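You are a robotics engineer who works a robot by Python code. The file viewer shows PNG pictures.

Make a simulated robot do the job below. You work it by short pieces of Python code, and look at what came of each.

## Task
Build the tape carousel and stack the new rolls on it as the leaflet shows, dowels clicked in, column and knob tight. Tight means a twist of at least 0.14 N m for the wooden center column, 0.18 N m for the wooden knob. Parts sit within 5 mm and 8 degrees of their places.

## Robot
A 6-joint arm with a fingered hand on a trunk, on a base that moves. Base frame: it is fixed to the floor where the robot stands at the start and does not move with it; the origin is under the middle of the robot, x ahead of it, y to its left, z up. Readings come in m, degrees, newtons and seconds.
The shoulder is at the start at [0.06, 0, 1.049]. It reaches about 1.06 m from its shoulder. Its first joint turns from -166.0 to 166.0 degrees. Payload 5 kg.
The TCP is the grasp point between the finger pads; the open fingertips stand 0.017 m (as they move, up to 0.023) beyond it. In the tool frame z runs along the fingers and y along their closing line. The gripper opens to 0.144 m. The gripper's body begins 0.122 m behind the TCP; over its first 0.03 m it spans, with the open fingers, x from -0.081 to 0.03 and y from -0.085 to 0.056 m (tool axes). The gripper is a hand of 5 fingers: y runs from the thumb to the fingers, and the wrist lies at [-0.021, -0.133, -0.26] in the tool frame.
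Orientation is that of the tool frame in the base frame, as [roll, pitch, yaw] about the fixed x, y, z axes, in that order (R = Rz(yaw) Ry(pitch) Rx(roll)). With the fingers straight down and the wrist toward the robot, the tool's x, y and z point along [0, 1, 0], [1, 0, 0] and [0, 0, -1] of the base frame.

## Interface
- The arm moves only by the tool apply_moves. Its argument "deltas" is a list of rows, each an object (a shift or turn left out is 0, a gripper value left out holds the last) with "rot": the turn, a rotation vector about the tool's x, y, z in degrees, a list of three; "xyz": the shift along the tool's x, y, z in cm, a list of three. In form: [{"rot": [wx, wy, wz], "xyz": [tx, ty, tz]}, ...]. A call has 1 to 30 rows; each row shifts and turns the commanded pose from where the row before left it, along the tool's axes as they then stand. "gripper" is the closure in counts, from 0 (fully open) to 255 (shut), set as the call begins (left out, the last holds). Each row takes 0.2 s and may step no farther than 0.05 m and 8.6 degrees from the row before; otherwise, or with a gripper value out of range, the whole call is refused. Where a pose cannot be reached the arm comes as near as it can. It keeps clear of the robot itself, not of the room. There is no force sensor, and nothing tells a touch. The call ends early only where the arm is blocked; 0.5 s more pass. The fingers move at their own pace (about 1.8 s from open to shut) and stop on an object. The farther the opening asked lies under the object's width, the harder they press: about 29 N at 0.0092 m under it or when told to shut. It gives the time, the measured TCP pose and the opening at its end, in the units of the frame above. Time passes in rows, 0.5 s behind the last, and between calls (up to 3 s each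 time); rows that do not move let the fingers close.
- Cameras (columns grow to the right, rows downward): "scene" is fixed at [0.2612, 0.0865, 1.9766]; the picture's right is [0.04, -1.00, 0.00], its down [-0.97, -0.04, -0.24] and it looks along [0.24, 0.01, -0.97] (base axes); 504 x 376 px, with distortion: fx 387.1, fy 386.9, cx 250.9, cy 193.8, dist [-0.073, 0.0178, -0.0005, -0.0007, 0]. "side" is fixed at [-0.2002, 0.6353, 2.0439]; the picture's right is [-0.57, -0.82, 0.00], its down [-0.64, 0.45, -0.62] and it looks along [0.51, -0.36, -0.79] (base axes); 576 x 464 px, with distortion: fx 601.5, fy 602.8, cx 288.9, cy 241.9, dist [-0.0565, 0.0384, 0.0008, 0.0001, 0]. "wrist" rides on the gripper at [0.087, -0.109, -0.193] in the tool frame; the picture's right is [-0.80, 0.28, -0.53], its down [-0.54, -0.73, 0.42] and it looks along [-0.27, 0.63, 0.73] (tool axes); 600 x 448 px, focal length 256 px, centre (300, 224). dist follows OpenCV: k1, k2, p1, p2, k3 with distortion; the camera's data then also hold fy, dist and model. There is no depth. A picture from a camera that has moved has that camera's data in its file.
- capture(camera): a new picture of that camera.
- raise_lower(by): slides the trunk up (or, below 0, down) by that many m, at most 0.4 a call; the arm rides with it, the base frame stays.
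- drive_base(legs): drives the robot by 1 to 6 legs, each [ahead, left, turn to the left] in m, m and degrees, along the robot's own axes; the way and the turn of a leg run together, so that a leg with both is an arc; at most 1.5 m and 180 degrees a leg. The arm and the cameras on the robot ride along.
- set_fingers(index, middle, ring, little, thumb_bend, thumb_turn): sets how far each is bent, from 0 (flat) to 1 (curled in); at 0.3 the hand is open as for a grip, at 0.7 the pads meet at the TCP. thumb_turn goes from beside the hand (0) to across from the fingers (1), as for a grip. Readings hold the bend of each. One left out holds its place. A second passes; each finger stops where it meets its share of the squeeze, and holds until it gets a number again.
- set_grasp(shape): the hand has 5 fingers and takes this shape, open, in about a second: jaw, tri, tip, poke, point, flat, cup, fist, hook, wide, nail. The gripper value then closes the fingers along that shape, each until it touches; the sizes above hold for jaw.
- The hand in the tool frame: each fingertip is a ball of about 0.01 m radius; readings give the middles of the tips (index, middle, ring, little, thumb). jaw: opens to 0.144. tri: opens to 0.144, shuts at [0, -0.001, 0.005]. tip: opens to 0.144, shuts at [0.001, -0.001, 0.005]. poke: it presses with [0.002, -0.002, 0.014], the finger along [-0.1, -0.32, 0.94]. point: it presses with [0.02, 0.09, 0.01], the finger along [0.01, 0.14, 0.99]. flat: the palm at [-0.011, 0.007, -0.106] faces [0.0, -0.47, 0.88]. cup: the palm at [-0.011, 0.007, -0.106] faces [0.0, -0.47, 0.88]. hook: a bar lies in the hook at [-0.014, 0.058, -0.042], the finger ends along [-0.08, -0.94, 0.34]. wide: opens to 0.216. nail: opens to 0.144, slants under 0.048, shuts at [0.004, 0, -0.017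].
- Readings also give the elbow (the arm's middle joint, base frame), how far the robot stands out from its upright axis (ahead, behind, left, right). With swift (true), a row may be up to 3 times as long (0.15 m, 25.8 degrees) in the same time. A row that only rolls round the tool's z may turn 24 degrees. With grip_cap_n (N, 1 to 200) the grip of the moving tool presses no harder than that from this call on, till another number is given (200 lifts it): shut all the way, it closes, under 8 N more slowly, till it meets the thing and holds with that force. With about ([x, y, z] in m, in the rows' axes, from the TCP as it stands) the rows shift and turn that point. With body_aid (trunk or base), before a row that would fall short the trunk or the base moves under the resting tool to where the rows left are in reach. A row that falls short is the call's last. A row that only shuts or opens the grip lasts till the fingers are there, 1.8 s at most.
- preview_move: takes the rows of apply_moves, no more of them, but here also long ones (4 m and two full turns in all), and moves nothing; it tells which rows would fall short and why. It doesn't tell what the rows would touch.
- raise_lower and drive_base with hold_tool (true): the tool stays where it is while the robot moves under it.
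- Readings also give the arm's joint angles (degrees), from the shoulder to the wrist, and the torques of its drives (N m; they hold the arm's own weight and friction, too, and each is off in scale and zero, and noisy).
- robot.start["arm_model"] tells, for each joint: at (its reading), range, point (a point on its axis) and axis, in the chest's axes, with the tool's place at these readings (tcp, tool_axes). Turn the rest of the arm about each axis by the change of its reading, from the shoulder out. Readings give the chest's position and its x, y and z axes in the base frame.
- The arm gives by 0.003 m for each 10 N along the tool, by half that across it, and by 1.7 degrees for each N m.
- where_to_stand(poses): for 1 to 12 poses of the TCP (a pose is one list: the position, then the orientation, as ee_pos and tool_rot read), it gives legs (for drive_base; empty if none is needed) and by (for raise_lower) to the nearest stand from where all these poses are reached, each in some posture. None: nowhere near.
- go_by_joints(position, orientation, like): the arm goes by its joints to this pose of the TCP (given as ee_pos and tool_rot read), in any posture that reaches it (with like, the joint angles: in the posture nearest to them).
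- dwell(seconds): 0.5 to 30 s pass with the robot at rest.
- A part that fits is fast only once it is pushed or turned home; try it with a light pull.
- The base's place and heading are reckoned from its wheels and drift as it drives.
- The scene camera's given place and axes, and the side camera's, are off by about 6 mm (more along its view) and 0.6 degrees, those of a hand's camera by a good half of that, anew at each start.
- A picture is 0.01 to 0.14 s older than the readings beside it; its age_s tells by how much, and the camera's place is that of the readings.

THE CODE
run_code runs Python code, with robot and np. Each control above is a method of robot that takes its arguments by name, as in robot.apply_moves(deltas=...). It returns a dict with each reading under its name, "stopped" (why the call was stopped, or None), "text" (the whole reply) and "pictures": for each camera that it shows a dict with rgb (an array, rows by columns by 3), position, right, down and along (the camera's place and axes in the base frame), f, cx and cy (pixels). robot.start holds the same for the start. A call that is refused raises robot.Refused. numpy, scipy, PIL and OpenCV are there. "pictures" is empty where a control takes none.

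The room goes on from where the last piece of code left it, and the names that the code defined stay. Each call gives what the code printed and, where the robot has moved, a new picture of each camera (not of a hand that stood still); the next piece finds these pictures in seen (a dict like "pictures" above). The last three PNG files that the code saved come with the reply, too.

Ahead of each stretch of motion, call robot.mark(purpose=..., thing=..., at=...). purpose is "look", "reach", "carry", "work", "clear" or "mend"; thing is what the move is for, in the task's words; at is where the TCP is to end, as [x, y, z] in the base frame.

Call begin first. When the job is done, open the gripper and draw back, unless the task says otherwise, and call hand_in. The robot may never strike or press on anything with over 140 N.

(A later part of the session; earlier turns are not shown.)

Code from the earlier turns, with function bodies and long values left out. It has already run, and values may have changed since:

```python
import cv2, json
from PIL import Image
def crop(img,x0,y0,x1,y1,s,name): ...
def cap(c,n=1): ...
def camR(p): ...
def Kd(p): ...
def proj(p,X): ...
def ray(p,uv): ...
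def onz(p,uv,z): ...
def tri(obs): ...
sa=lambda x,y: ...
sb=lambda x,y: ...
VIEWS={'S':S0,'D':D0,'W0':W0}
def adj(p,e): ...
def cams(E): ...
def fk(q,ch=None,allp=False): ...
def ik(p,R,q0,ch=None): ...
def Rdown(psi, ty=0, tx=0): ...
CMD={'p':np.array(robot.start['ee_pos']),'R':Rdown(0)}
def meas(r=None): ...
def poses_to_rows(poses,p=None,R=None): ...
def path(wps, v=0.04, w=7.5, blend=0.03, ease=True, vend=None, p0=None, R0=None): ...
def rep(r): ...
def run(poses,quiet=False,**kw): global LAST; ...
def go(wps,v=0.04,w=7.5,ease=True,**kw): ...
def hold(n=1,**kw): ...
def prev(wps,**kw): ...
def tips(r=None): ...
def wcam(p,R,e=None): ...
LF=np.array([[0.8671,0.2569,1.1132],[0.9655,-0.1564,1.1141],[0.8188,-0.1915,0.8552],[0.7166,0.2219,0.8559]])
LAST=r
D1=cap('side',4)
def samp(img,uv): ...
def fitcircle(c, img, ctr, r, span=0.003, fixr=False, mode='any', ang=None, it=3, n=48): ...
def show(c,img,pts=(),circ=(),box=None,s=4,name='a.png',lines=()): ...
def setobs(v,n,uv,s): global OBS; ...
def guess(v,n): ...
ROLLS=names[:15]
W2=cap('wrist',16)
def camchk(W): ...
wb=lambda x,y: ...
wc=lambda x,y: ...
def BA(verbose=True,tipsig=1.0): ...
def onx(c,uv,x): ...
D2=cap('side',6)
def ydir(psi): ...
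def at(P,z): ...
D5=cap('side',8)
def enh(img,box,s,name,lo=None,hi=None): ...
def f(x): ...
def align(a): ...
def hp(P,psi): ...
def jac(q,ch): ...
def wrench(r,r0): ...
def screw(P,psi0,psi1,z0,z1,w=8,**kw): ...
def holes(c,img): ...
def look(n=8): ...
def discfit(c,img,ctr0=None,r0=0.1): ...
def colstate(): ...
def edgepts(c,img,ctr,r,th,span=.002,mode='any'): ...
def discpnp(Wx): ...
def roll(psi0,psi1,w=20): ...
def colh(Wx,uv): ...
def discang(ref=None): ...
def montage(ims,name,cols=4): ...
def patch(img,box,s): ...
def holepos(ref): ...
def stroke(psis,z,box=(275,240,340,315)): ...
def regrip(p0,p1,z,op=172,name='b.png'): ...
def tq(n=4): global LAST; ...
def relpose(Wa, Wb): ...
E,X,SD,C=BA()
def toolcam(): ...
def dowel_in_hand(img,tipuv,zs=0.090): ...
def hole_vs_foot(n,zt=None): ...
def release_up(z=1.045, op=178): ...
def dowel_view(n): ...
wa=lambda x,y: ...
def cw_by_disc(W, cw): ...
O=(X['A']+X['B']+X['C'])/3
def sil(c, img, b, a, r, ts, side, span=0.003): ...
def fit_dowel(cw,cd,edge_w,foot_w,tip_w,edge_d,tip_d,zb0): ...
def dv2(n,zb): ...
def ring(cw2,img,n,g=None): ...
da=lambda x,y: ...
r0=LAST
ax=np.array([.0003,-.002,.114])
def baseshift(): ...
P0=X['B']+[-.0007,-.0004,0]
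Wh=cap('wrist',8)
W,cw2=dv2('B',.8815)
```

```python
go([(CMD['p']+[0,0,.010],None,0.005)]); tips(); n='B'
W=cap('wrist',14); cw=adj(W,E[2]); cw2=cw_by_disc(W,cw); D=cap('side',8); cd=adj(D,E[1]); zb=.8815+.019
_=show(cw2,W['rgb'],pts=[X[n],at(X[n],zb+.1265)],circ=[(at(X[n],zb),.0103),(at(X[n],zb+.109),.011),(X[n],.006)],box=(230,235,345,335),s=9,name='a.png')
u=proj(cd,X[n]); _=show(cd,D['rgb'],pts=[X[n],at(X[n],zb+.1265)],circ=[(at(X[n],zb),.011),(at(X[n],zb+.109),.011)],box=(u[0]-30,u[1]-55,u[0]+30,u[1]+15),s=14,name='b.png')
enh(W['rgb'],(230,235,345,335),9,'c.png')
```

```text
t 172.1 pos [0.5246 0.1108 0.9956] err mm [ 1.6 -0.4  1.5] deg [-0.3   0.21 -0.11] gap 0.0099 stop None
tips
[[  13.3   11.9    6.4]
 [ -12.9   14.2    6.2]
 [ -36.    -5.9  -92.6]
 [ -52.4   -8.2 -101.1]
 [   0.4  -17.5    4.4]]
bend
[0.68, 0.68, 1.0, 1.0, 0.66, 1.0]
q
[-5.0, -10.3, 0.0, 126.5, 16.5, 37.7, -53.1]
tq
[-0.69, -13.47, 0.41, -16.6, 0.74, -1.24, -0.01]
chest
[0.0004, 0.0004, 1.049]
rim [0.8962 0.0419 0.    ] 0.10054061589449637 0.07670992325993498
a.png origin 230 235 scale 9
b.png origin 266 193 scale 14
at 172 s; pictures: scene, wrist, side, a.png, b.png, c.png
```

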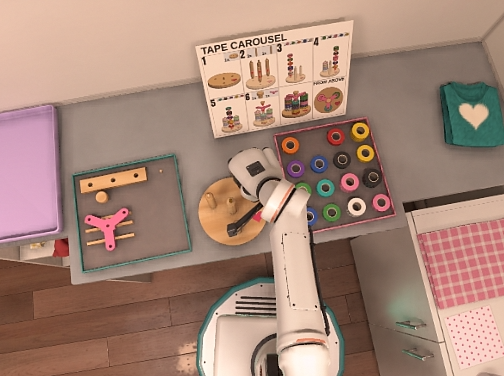

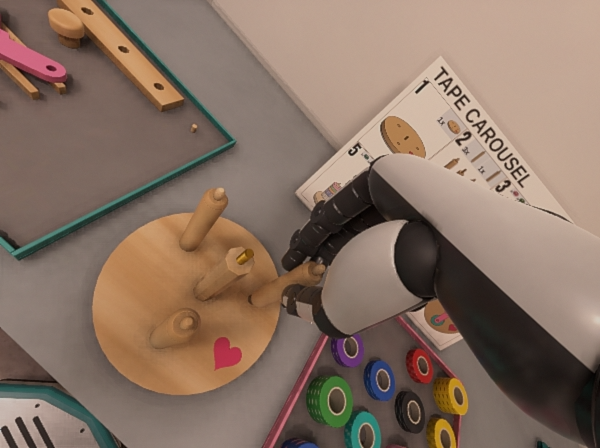

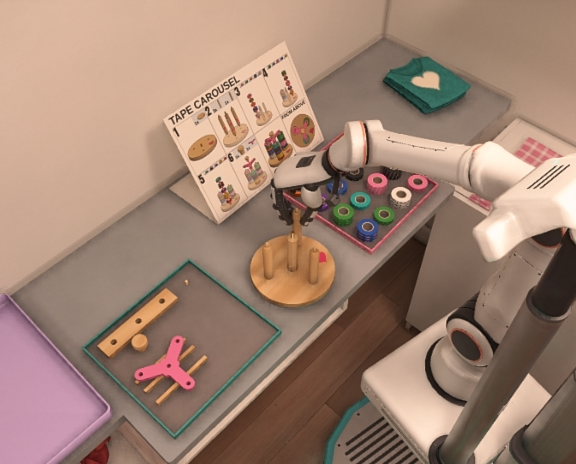

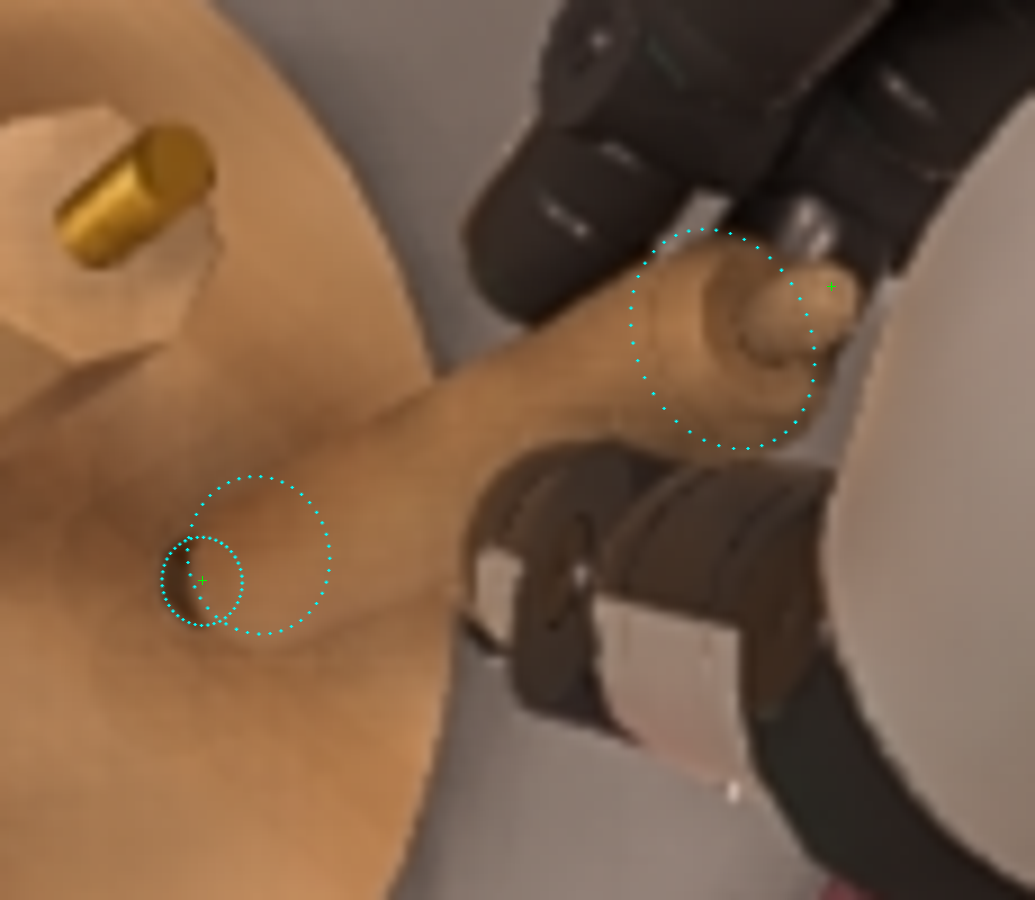

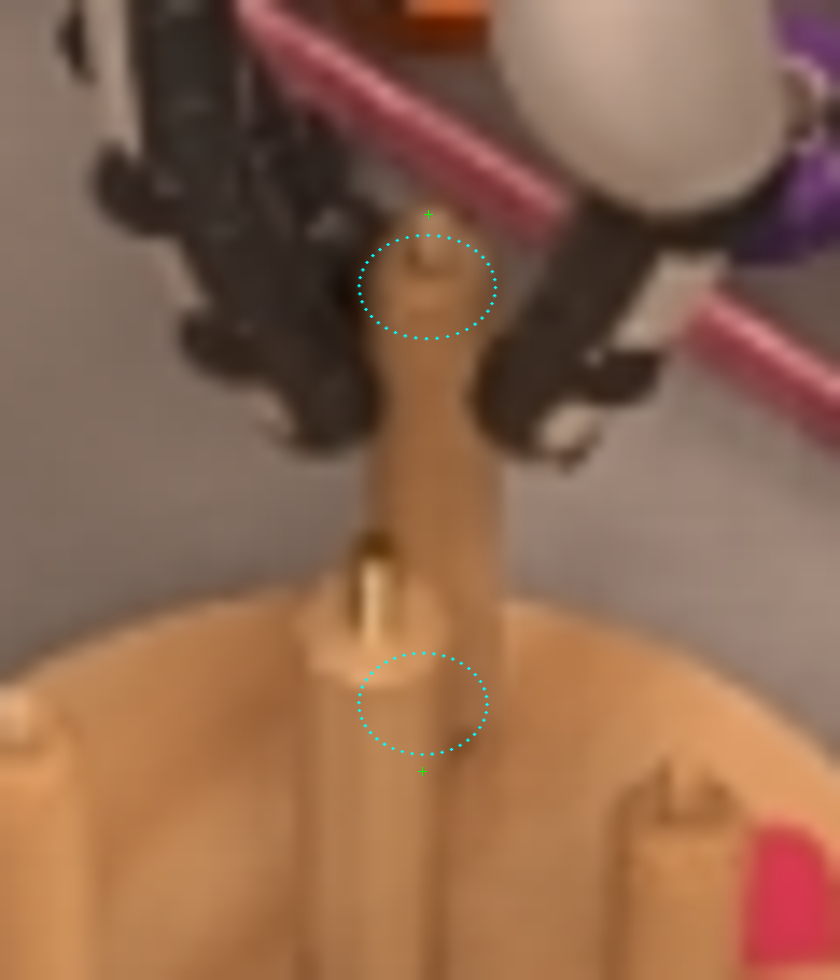

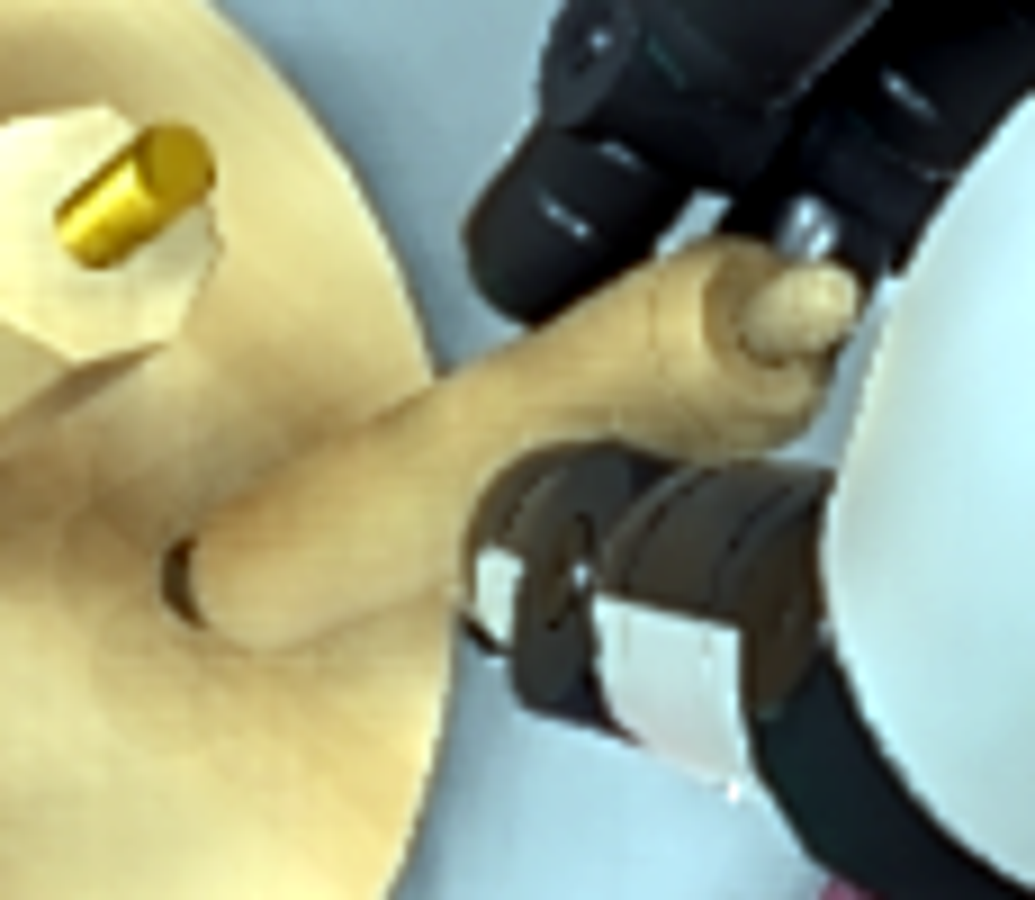

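```python
da=lambda x,y:np.array([266+x/14,193+y/14])
b,a,bw=fit_dowel(cw2,cd,[wa(*p) for p in [(380,413),(440,378),(530,325),(640,265),(330,630),(440,592),(730,462)]],[wa(*p) for p in [(191,575),(203,618),(250,648)]],wa(835,298),[da(*p) for p in [(502,480),(503,600),(372,490)]],da(432,222),0.9005)
print((bw-X['B'])*1000,b*1000,a)
HELD={'b':b,'Rc':align(a)}
r0=LAST
go([hp(at(X['B'],.8815+.017),30)+(0.003,),hp(at(X['B'],.8815+.005),30)+(0.004,)]); w=wrench(LAST,r0)
W,cw2=dv2('B',.8815+.006)
```

```text
cost 4.260793039045364 [-0.6 -0.2  0.5  0.1 -1.2  0.9 -1.4  0.3  0.7 -0.6 -0.4  0.5 -0.5 -0.7 -0.7  0.2 -0.9  0.3] 
foot [0.5243 0.1103 0.9008] tool foot [ 0.7719 -0.0189 92.7195] axis [0.0103 0.0023 0.9999] tool vs cmd [ 1.5473  0.4737 -0.5776]
[-1.0715 -1.9561 19.2925] [ 0.1821  1.2545 93.2938] [ 0.0077 -0.001   1.    ]
t 173.7 pos [0.5261 0.1134 0.9825] err mm [2.2 1.3 2.7] deg [ 0.2  -0.05 -0.2 ] gap 0.0101 stop None
dtau [ 0.22  1.1   2.27 -0.1   0.18 -0.09] hand exerts [-0.97 -0.42 -3.56  0.17 -0.25  0.05]
rim [0.6069 1.2219 0.    ] 0.10046039755722105 0.08446111623910263
None origin 230 235 scale 7
None origin 271 193 scale 10
at 174 s; pictures: scene, wrist, side, a.png
```

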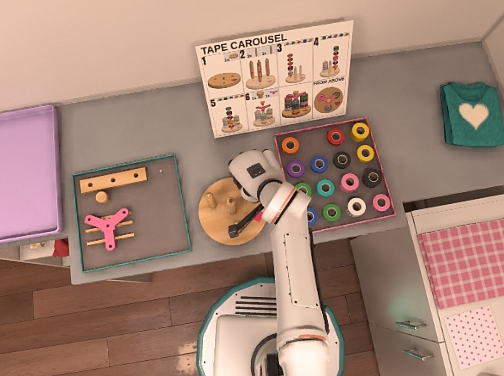

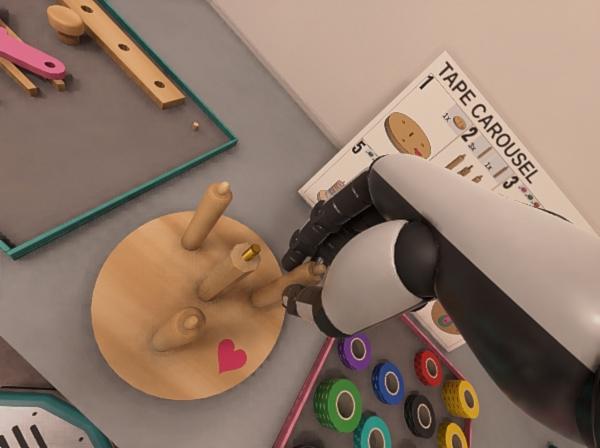

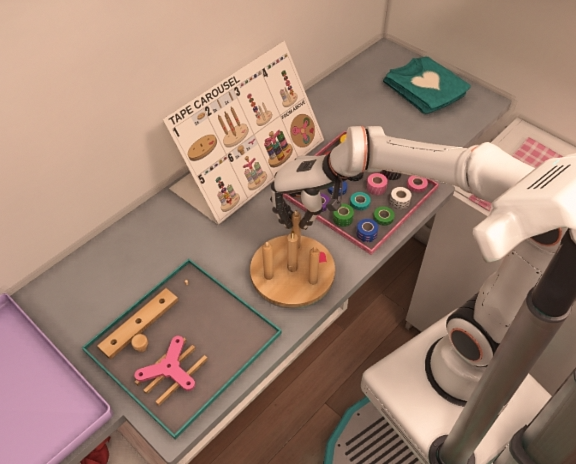

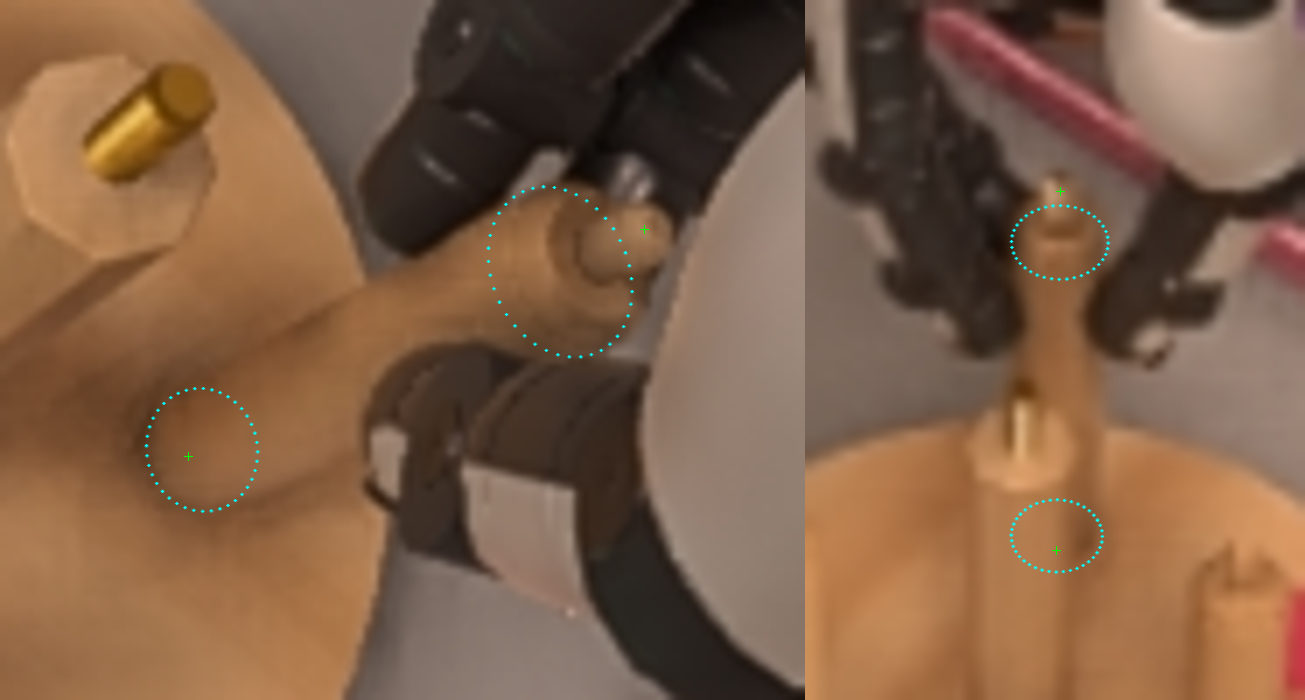

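```python
go([hp(at(X['B']+[-.0003,-.0004,0],.8815-.0115),30)+(0.004,)]); wrench(LAST,r0); tips(); zs=LAST['ee_pos'][2]
W,cw2=dv2('B',.8815); ring(cw2,W['rgb'],'B'); Image.open('a.png').save('b.png')
if zs<0.9765:
    go([(at(CMD['p'],zs+.0015),None,0.005)]); wrench(LAST,r0); tips()
    robot.mark(purpose='clear',thing='dowel',at=at(CMD['p'],1.045).tolist())
    run([(at(CMD['p'],zs-.001),CMD['R'])]*4,gripper=178)
    W=cap('wrist',14); cw2=cw_by_disc(W,adj(W,E[2]))
    for k in 'ABC': ring(cw2,W['rgb'],k)
    _=show(cw2,W['rgb'],pts=[at(X[n],.8815+.1265) for n in 'ABC']+[at(O,.8815+.135)],circ=[(X[n],.0103) for n in 'ABC']+[(at(X[n],.8815+.109),.011) for n in 'ABC'],box=(140,160,345,365),s=5.5,name='a.png')
```

```text
t 175.0 pos [0.5264 0.1132 0.9741] err mm [ 2.8  1.5 10.8] deg [ 0.17 -0.41 -0.2 ] gap 0.0103 stop None
dtau [ 0.21  8.08  8.06 -0.92  0.43 -0.32] hand exerts [  1.6    0.11 -17.88   0.17  -0.16   0.14]
tips
[[  12.9   12.3    6. ]
 [ -12.1   13.3    5.5]
 [ -36.    -5.9  -92.6]
 [ -52.4   -8.2 -101.1]
 [   0.3  -18.     3.7]]
bend
[0.69, 0.69, 1.0, 1.0, 0.66, 1.0]
q
[-4.6, -8.8, 0.0, 128.9, 23.2, 33.4, -57.7]
tq
[-0.48, -5.39, 0.22, -8.54, -0.18, -0.81, -0.33]
chest
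[-0.001, 0.0003, 1.0492]
rim [ 0.2007 -1.061   0.    ] 0.09981252853517308 0.07737937531843153
None origin 230 235 scale 7
None origin 271 193 scale 10
ring B [  0.4902   0.993  114.0304] 0.2984599314911174 0.9666666666666667
t 176.5 pos [0.5248 0.1132 0.9756] err mm [1.2 1.5 0. ] deg [ 0.2  -0.05 -0.1 ] gap 0.0098 stop None
dtau [ 1.04 -3.02 -2.7   0.35 -0.24  0.01] hand exerts [-0.9  -1.96  6.51  0.26 -0.03  0.12]
tips
[[  13.3   12.8    5.7]
 [ -13.1   13.5    4.2]
 [ -36.    -5.9  -92.6]
 [ -52.4   -8.2 -101.1]
 [   0.3  -18.     3.7]]
bend
[0.68, 0.68, 1.0, 1.0, 0.66, 1.0]
q
[-4.5, -9.1, 0.0, 128.7, 22.4, 34.3, -57.4]
tq
[0.35, -16.49, 0.23, -19.3, 1.09, -1.48, 0.0]
chest
[0.0005, 0.0006, 1.0485]
t 177.8 pos [0.524  0.1121 0.9747] err mm [0.4 0.4 1.6] deg [ 0.25 -0.14 -0.3 ] gap 0.043 stop None
rim [-0.9808  0.7089  0.    ] 0.10021907424156518 0.08045437095535735
ring A [  0.2706   0.0487 114.0338] 0.2996325879125938 0.95
ring B [  0.4209  -0.514  114.0304] 0.3861262360229946 0.9666666666666667
ring C [ -0.7112   0.258  114.047 ] 0.37151593323099225 1.0
a.png origin 140 160 scale 5.5
at 178 s; pictures: scene, wrist, side, b.png, a.png
```

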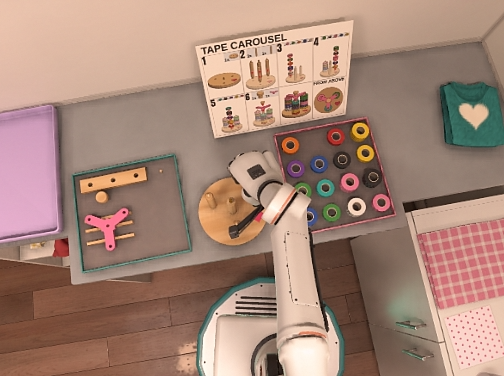

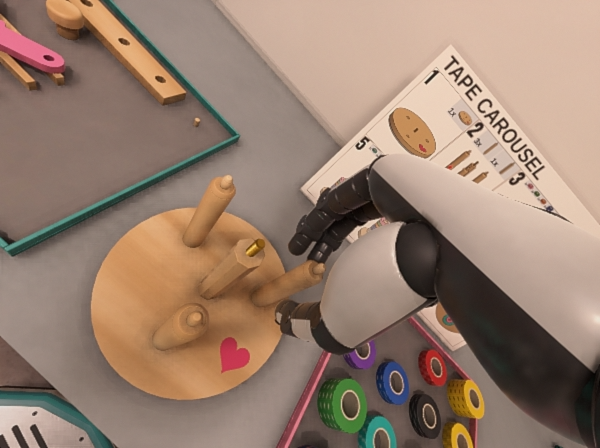

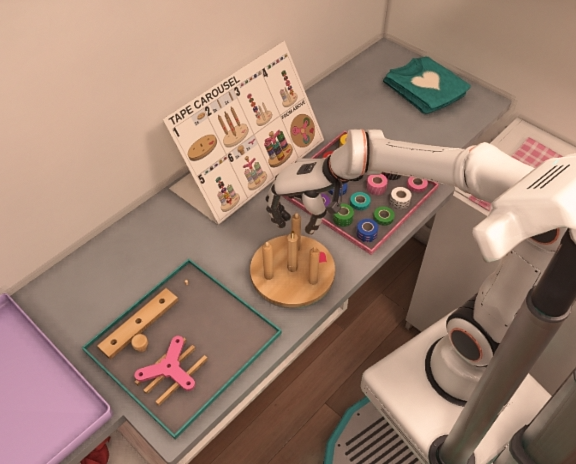

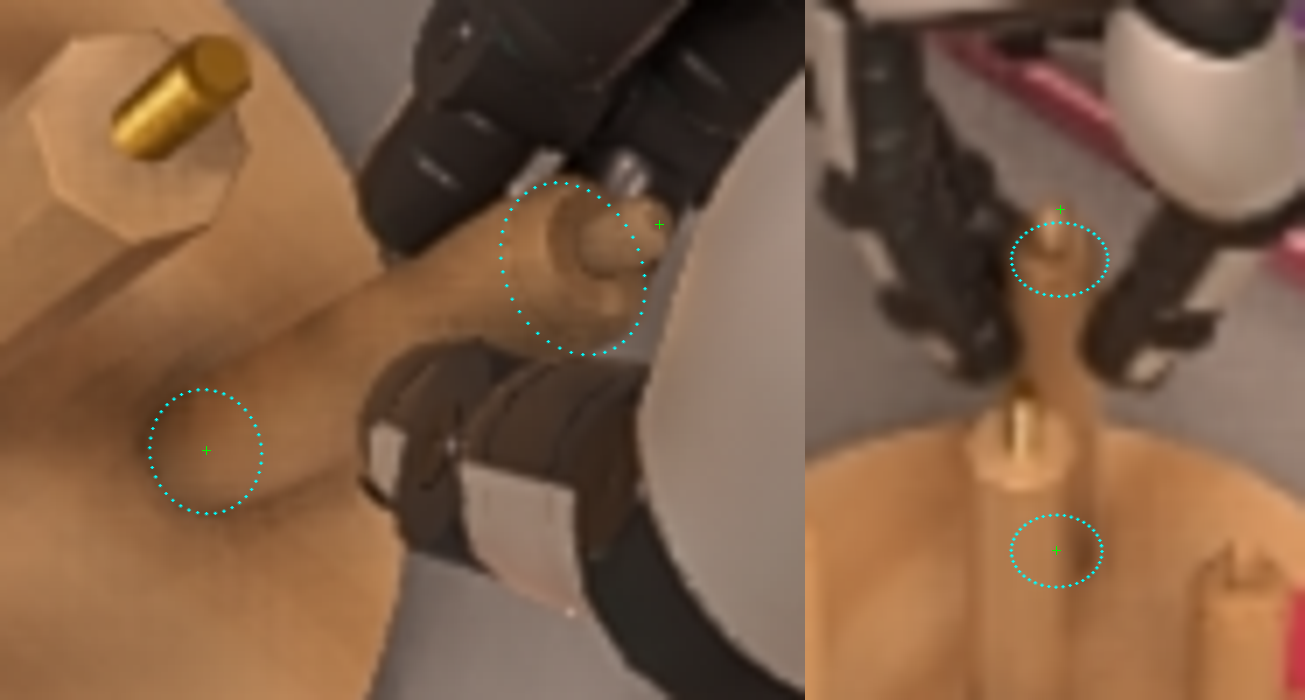

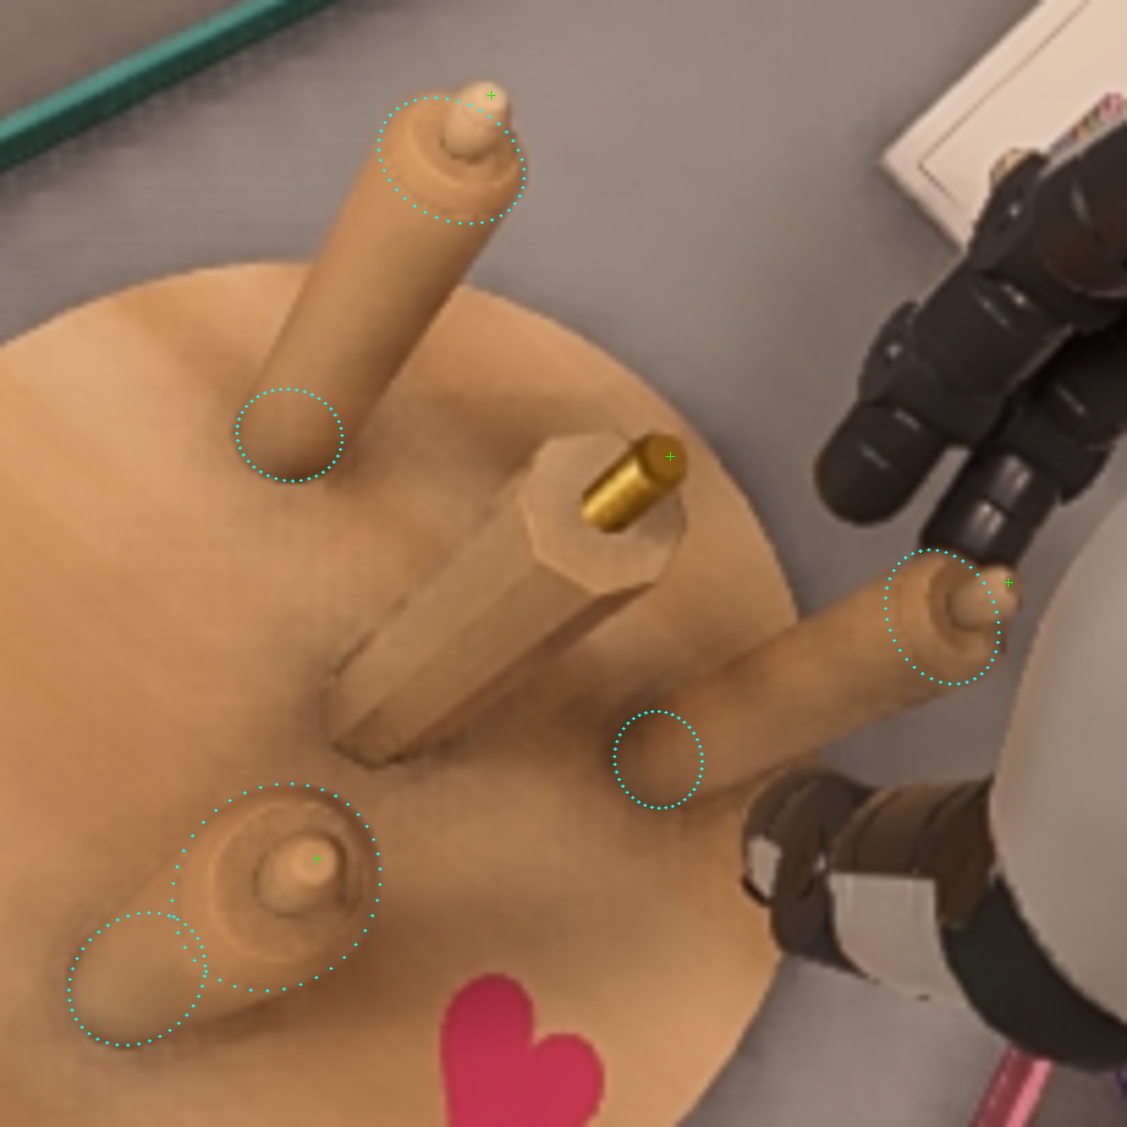

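```python
C=cams(E) if False else C
for n in ROLLS:
    out=[]
    for v in ('W0','S','D'):
        c=C[v]; img=VIEWS[v]['rgb']; d=X[n]-c['position']; a0=np.degrees(np.arctan2(d[1],d[0]))
        ci,_,_,_=fitcircle(c,img,X[n],.0122,mode='up')
        ctr,r,res,ok=fitcircle(c,img,ci,.026,span=.003,ang=a0+np.arange(-85,86,5.),fixr=False,it=1)
        U=edgepts(c,img,ci,.026,np.radians(a0+np.arange(-80,81,5.)),span=.003); out.append(np.median(np.linalg.norm(onz(c,U,ci[2])-ci,axis=1))*1000)
    print(n,X[n],np.round(out,1))
def handmodel(gap,curl=True):
    yt=(gap+21.5)/2; d=yt-39.9; caps=[]
    for x in (12.5,-12.5):
        caps+=[((x,yt-.5,5),(x,57+.85*d,-10),10,11.5),((x,57+.85*d,-10),(x,75+.55*d,-34),11.5,12.5),((x,75+.55*d,-34),(x+1,64,-79),12.5,13)]
    caps+=[((0,-yt-.7,4),(0,-55-.9*d,-14),10,13),((0,-55-.9*d,-14),(0,-68-.5*d,-52),13,15),((0,-66-.5*d,-62),(2,-45,-112),19,24)]
    caps+=[((-35,60,-82),(-35,33,-45),12.5,12.5),((-35,33,-45),(-35,4,-58),12.5,11.5),((-35,4,-58),(-35,-9.5,-79),11.5,10)]
    caps+=[((-58,52,-92),(-55,28,-54),12.5,12.5),((-55,28,-54),(-53,0,-67),12.5,11.5),((-53,0,-67),(-52,-12,-88),11.5,10)]
    for x in (14,-10,-34,-58): caps+=[((x,55,-96),(x*.8,-50,-155),15,17)]
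    S=[]
    for a,b,r0_,r1 in caps:
        a=np.array(a,float); b=np.array(b,float)
        for t in np.linspace(0,1,max(3,int(np.linalg.norm(b-a)/4))): S.append(np.r_[a+(b-a)*t,r0_+(r1-r0_)*t])
    return np.array(S)/1000
def drawhand(c,img,p,R,gap,box,s,name):
    x0,y0,x1,y1=box; im=np.array(Image.fromarray(img[y0:y1,x0:x1]).resize((int((x1-x0)*s),int((y1-y0)*s)),Image.BICUBIC)); m=np.zeros(im.shape[:2],np.uint8)
    for sp in handmodel(gap):
        P=p+R@sp[:3]; v=P-c['position']; v/=np.linalg.norm(v); e1=np.cross(v,[0,0,1.]); e1/=np.linalg.norm(e1); e2=np.cross(v,e1); th=np.linspace(0,2*np.pi,24)
        U=(proj(c,P+sp[3]*(np.outer(np.cos(th),e1)+np.outer(np.sin(th),e2)))-[x0,y0])*s; cv2.fillPoly(m,[U.astype(np.int32)],255)
    cs,_=cv2.findContours(m,cv2.RETR_LIST,cv2.CHAIN_APPROX_NONE); cv2.drawContours(im,cs,-1,(0,255,0),1)
    if name: Image.fromarray(im).save(name)
    return im
drawhand(C['W2'],W2['rgb'],np.array([.600,.368,1.0415]),Rdown(75),58.3,(260,140,460,370),4,'a.png')
i1=drawhand(adj(D2,E[1]),D2['rgb'],np.array([.600,.368,1.0415]),Rdown(75),58.3,(125,150,225,260),6,None)
i2=drawhand(adj(D1,E[1]),D1['rgb'],np.array([.499,.0173,1.0853]),Rdown(12),58.3,(300,95,400,205),6,None)
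Image.fromarray(np.hstack([i1,i2])).save('b.png')
D=cap('side',6); _=drawhand(adj(D,E[1]),D['rgb'],meas()[0],meas()[1],44,(255,140,365,250),8,'c.png')
```

```text
orange [ 0.6915 -0.0109  0.8796] [26.  25.8 26.1]
red [ 0.7257 -0.151   0.8797] [26.2 26.1 25.8]
yellowW [ 0.7421 -0.2234  0.8947] [26.4 26.1 25.8]
yellowN [ 0.6754 -0.2404  0.8797] [26.2 25.8 26.1]
purple [ 0.6172 -0.0284  0.8797] [25.8 25.1 25. ]
blueN [ 0.6347 -0.0989  0.8797] [25.3 25.9 26.1]
blackN [ 0.652  -0.169   0.8797] [25.5 26.2 25.2]
greenW [ 0.5437 -0.0469  0.8947] [25.9 25.9 25.8]
teal [ 0.5608 -0.1169  0.8797] [26.  25.9 25.7]
pinkW [ 0.5781 -0.1868  0.8947] [25.9 25.8 26.1]
blackW [ 0.5951 -0.257   0.8948] [25.4 26.2 25.8]
blueW [ 0.4698 -0.0649  0.8948] [25.7 25.7 25.7]
greenN [ 0.4869 -0.1349  0.8797] [25.8 25.8 25.6]
white [ 0.5042 -0.2048  0.8946] [26. 26. 26.]
pinkN [ 0.5227 -0.2826  0.8797] [26.1 25.8 25.4]
at 178 s; pictures: a.png, b.png, c.png
```

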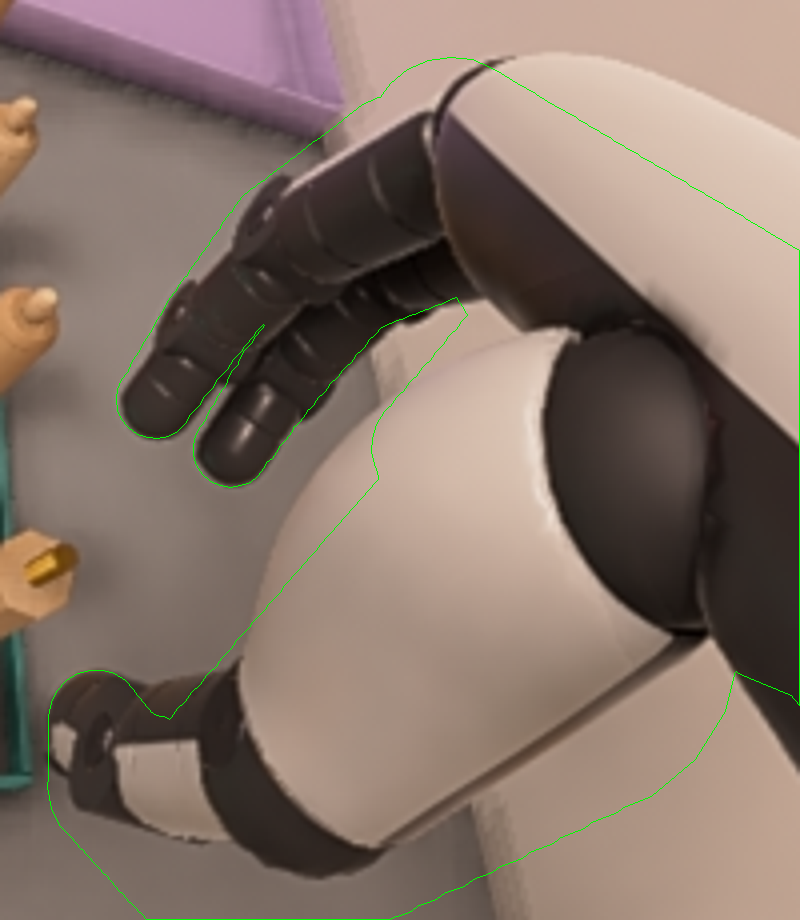

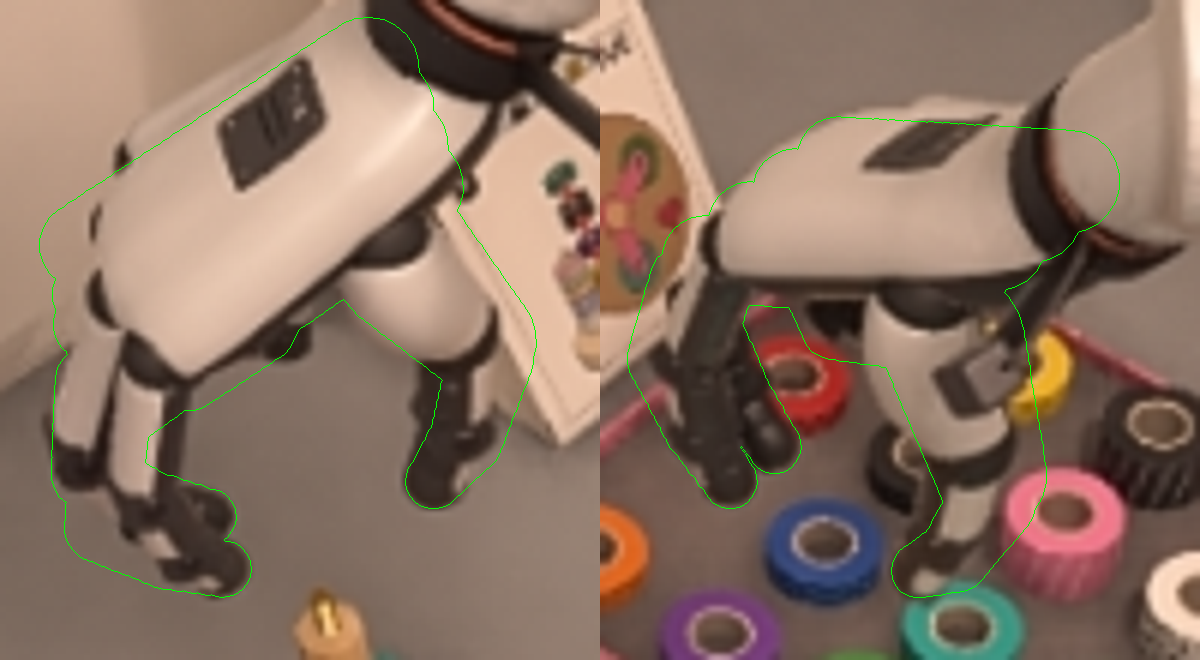

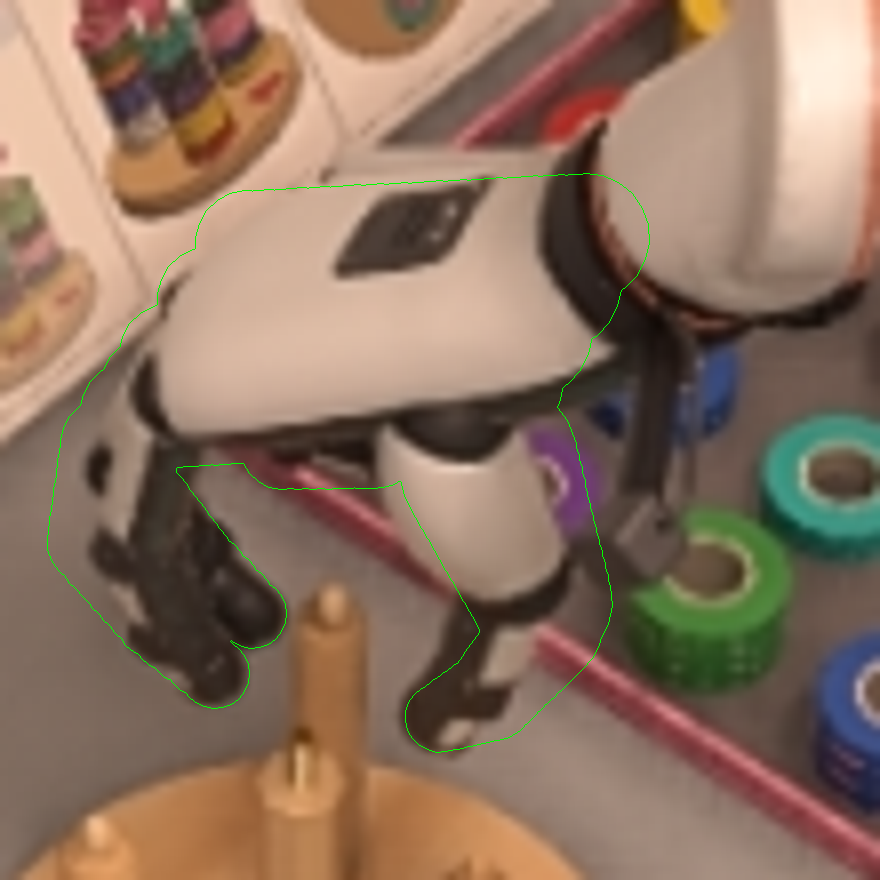

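```python
def handmodel(gap):
    yt=(gap+21.5)/2; d=yt-39.9; caps=[]
    for x in (12.5,-12.5):
        caps+=[((x,yt-.5,5),(x,53+.8*d,-10),10,11.5),((x,53+.8*d,-10),(x,65+.45*d,-37),11.5,12),((x,65+.45*d,-37),(x+1,54,-82),12,12.5)]
    caps+=[((0,-yt-.7,4),(0,-51-.8*d,-11),10,12.5),((0,-51-.8*d,-11),(0,-57-.5*d,-52),12,13),((1,-51-.45*d,-68),(2,-37-.1*d,-103),17,21),((2,-37,-103),(0,-42,-125),21,21)]
    caps+=[((-35,52,-86),(-35,30,-48),12,12),((-35,30,-48),(-35,3,-60),12,11.5),((-35,3,-60),(-35,-9.5,-79),11.5,10)]
    caps+=[((-56,44,-96),(-54,25,-57),12,12),((-54,25,-57),(-53,0,-69),12,11.5),((-53,0,-69),(-52,-12,-88),11.5,10)]
    for x in (14,-10,-34,-58): caps+=[((x,46,-101),(x*.8,-50,-156),15,19)]
    S=[]
    for a,b,r0_,r1 in caps:
        a=np.array(a,float); b=np.array(b,float)
        for t in np.linspace(0,1,max(3,int(np.linalg.norm(b-a)/4))): S.append(np.r_[a+(b-a)*t,r0_+(r1-r0_)*t])
    return np.array(S)/1000
i0=drawhand(C['W2'],W2['rgb'],np.array([.600,.368,1.0415]),Rdown(75),58.3,(260,140,460,360),3,None)
i1=drawhand(adj(D2,E[1]),D2['rgb'],np.array([.600,.368,1.0415]),Rdown(75),58.3,(125,150,225,260),6,None)
i2=drawhand(adj(D1,E[1]),D1['rgb'],np.array([.499,.0173,1.0853]),Rdown(12),58.3,(300,95,400,205),6,None)
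i3=drawhand(adj(D5,E[1]),D5['rgb'],np.array([.4805,.1525,.998]),Rdown(120),15,(235,155,335,265),6,None)
montage([i0,i1,i2,i3],'a.png',2)
ZF=0.8647; HGT={n:(.030 if n[-1]=='W' or n=='white' else .015) for n in ROLLS}
def dcyl(P,c,r,z0,z1):
    a=np.hypot(P[:,0]-c[0],P[:,1]-c[1])-r; b=np.maximum(P[:,2]-z1,z0-P[:,2])
    return np.hypot(np.maximum(a,0),np.maximum(b,0))+np.minimum(np.maximum(a,b),0)
def drim(P):
    Q=[X[k] for k in('p1','p2','p3','p4')]; out=[]
    for i in range(4):
        a,b=Q[i][:2],Q[(i+1)%4][:2]; t=np.clip((P[:,:2]-a)@(b-a)/((b-a)@(b-a)),0,1); h=np.linalg.norm(P[:,:2]-a-t[:,None]*(b-a),axis=1)-.002; v=P[:,2]-X['p1'][2]
        out.append(np.hypot(np.maximum(h,0),np.maximum(v,0))+np.minimum(np.maximum(h,v),0))
    return np.min(out,0)
ln=np.cross(LF[1]-LF[0],LF[3]-LF[0]); ln/=np.linalg.norm(ln); ln*=-np.sign(ln[0])
def dleaf(P):
    e1=(LF[2]-LF[3]); L1=np.linalg.norm(e1); e1/=L1; e2=np.cross(ln,e1); e2*=np.sign(e2[2]); q=P-(LF[3]+[-.004,.003,.008])
    return np.linalg.norm(np.c_[q@e1-np.clip(q@e1,0,L1),q@e2-np.clip(q@e2,0,.3),q@ln],axis=1)
ORDER=[('white','A'),('blueW','A'),('orange','A'),('greenN','A'),('pinkN','A'),('yellowN','B'),('blueN','B'),('pinkW','B'),('blackN','B'),('greenW','B'),('red','C'),('yellowW','C'),('purple','C'),('blackW','C'),('teal','C')]
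def tipz(n): return ZF+(.0115 if HGT[n]<.02 else .022)
def pickclear(n,psi,left,gap=58,yo=.001):
    H=handmodel(gap); R=Rdown(psi); p=at(X[n],tipz(n)+.0046)-R@[0,yo,0]; P=p+H[:,:3]@R.T
    d={'rim':(drim(P)-H[:,3]).min(),'leaf':(dleaf(P)-H[:,3]).min()}
    for m in left:
        if m!=n: d[m]=(dcyl(P,X[m],.026,ZF,ZF+HGT[m])-H[:,3]).min()
    k=min(d,key=d.get); return d[k]*1000,k
left=list(ROLLS); print('psi     ',' '.join('%3d'%p for p in range(-180,150,10)))
for n,h in ORDER:
    print('%-8s'%n,' '.join('%3d'%round(min(pickclear(n,p,left)[0],99)) for p in range(-180,150,10))); left.remove(n)
print([X[k] for k in('p1','p2','p3','p4')])
```

```text
psi      -180 -170 -160 -150 -140 -130 -120 -110 -100 -90 -80 -70 -60 -50 -40 -30 -20 -10   0  10  20  30  40  50  60  70  80  90 100 110 120 130 140
white     -6  -8  -8  -5   1   2   4   6   4   1  -1  -1   1   5   9   4  -3  -8  -8  -7  -8  -8  -7  -2   5   1  -1  -1   1   0  -1  -1   2
blueW     -6  -8  -8  -5   1   3   4   1  -1  -1   1   0  -1  -1   2   4  -3  -8  -8  -7  -8  -8  -7  -2   2   2   2   1  -1  -1   1   2   2
orange    -7  -7  -7  -7  -5  -1  -2  -6  -8  -8  -8  -8  -8  -7  -5  -4  -6  -7  -8  -7  -7  -8  -7  -6  -8  -9  -9  -9  -9  -9  -9  -9  -9
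greenN    -8  -7  -7  -8  -8  -6  -4  -1   4  10  17  23  16  11   6   1  -2  -5  -7  -7  -7  -7  -5  -2   2   7  12  17  22  15   9   3  -2
pinkN     -8 -11 -14 -11  -8  -9  -8  -6  -8  -9  -7  -8  -9  -7  -7  -9  -9  -9 -13 -14 -11 -14 -13  -8  -7  -8  -6  -4  -3  -4  -5  -7  -8
yellowN  -15 -17 -16 -15  -7  -6  -9  -9  -9  -9  -9  -9  -9  -9  -9  -8 -11 -16 -18 -16 -16 -18 -15 -10  -3  -7  -8  -8  -7  -7  -8  -8  -6
blueN     -6  -4  -5  -6  -4   0   2  -4  -7  -8  -8  -8  -8  -7  -3   4   8   2  -3  -5  -5  -2   3  10   2  -4  -7  -7  -8  -8  -7  -7  -3
pinkW      3   2   2   4   9   9   1  -6 -10 -11  -9 -10 -11  -9  -5   3   4   2   2   3   3   2   3   5   5   1  -3  -9  -9  -9  -8  -1   2
blackN    -3  -5  -5  -2   3  10  12  10  12  17  25  22  15  11  11   5  -1  -5  -6  -4  -5  -6  -4   0   7  14  21  28  34  26  21  17  16
greenW     3   1   2   4   8   9   5   1  -1  -1   1   0  -1  -1   2   6   4   2   2   3   3   2   2   3   2   2   2   0  -1  -1   1   2   2
red       -6  -7  -7  -6  -4  -1   0  -9 -14 -15 -14 -15 -15 -12  -5  -4  -6  -7  -7  -6  -6  -7  -7  -5  -3   0  -5 -12 -15 -15  -9  -2   7
yellowW    4   3   3   4   5   3   2   2   2   2   2   2   2   2   2   2   3   3   3   3   3   3   3   3   5   3   3   3   3   3   3   3   3
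purple     6  13  20  15   8   3  -2  -6  -8  -8  -8  -8  -8  -7  -5  -1   4  10  18  18  11   5  -1  -5  -8  -9  -9  -9  -9  -9  -9  -9  -9
blackW    22  21  15  10   6   4   2   2   2   2   2   2   2   2   2   2   4   7  11  17  23  20  14   9   6   4   3   3   3   3   3   3   4
teal      54  55  54  54  56  58  63  57  53  50  49  49  51  54  59  64  64  60  57  56  56  58  61  60  55  51  48  47  48  48  48  49  52
[array([0.7247, 0.0384, 0.8743]), array([ 0.7966, -0.2501,  0.8743]), array([ 0.4889, -0.3251,  0.8743]), array([ 0.4172, -0.0355,  0.8743])]
at 178 s; pictures: a.png
```

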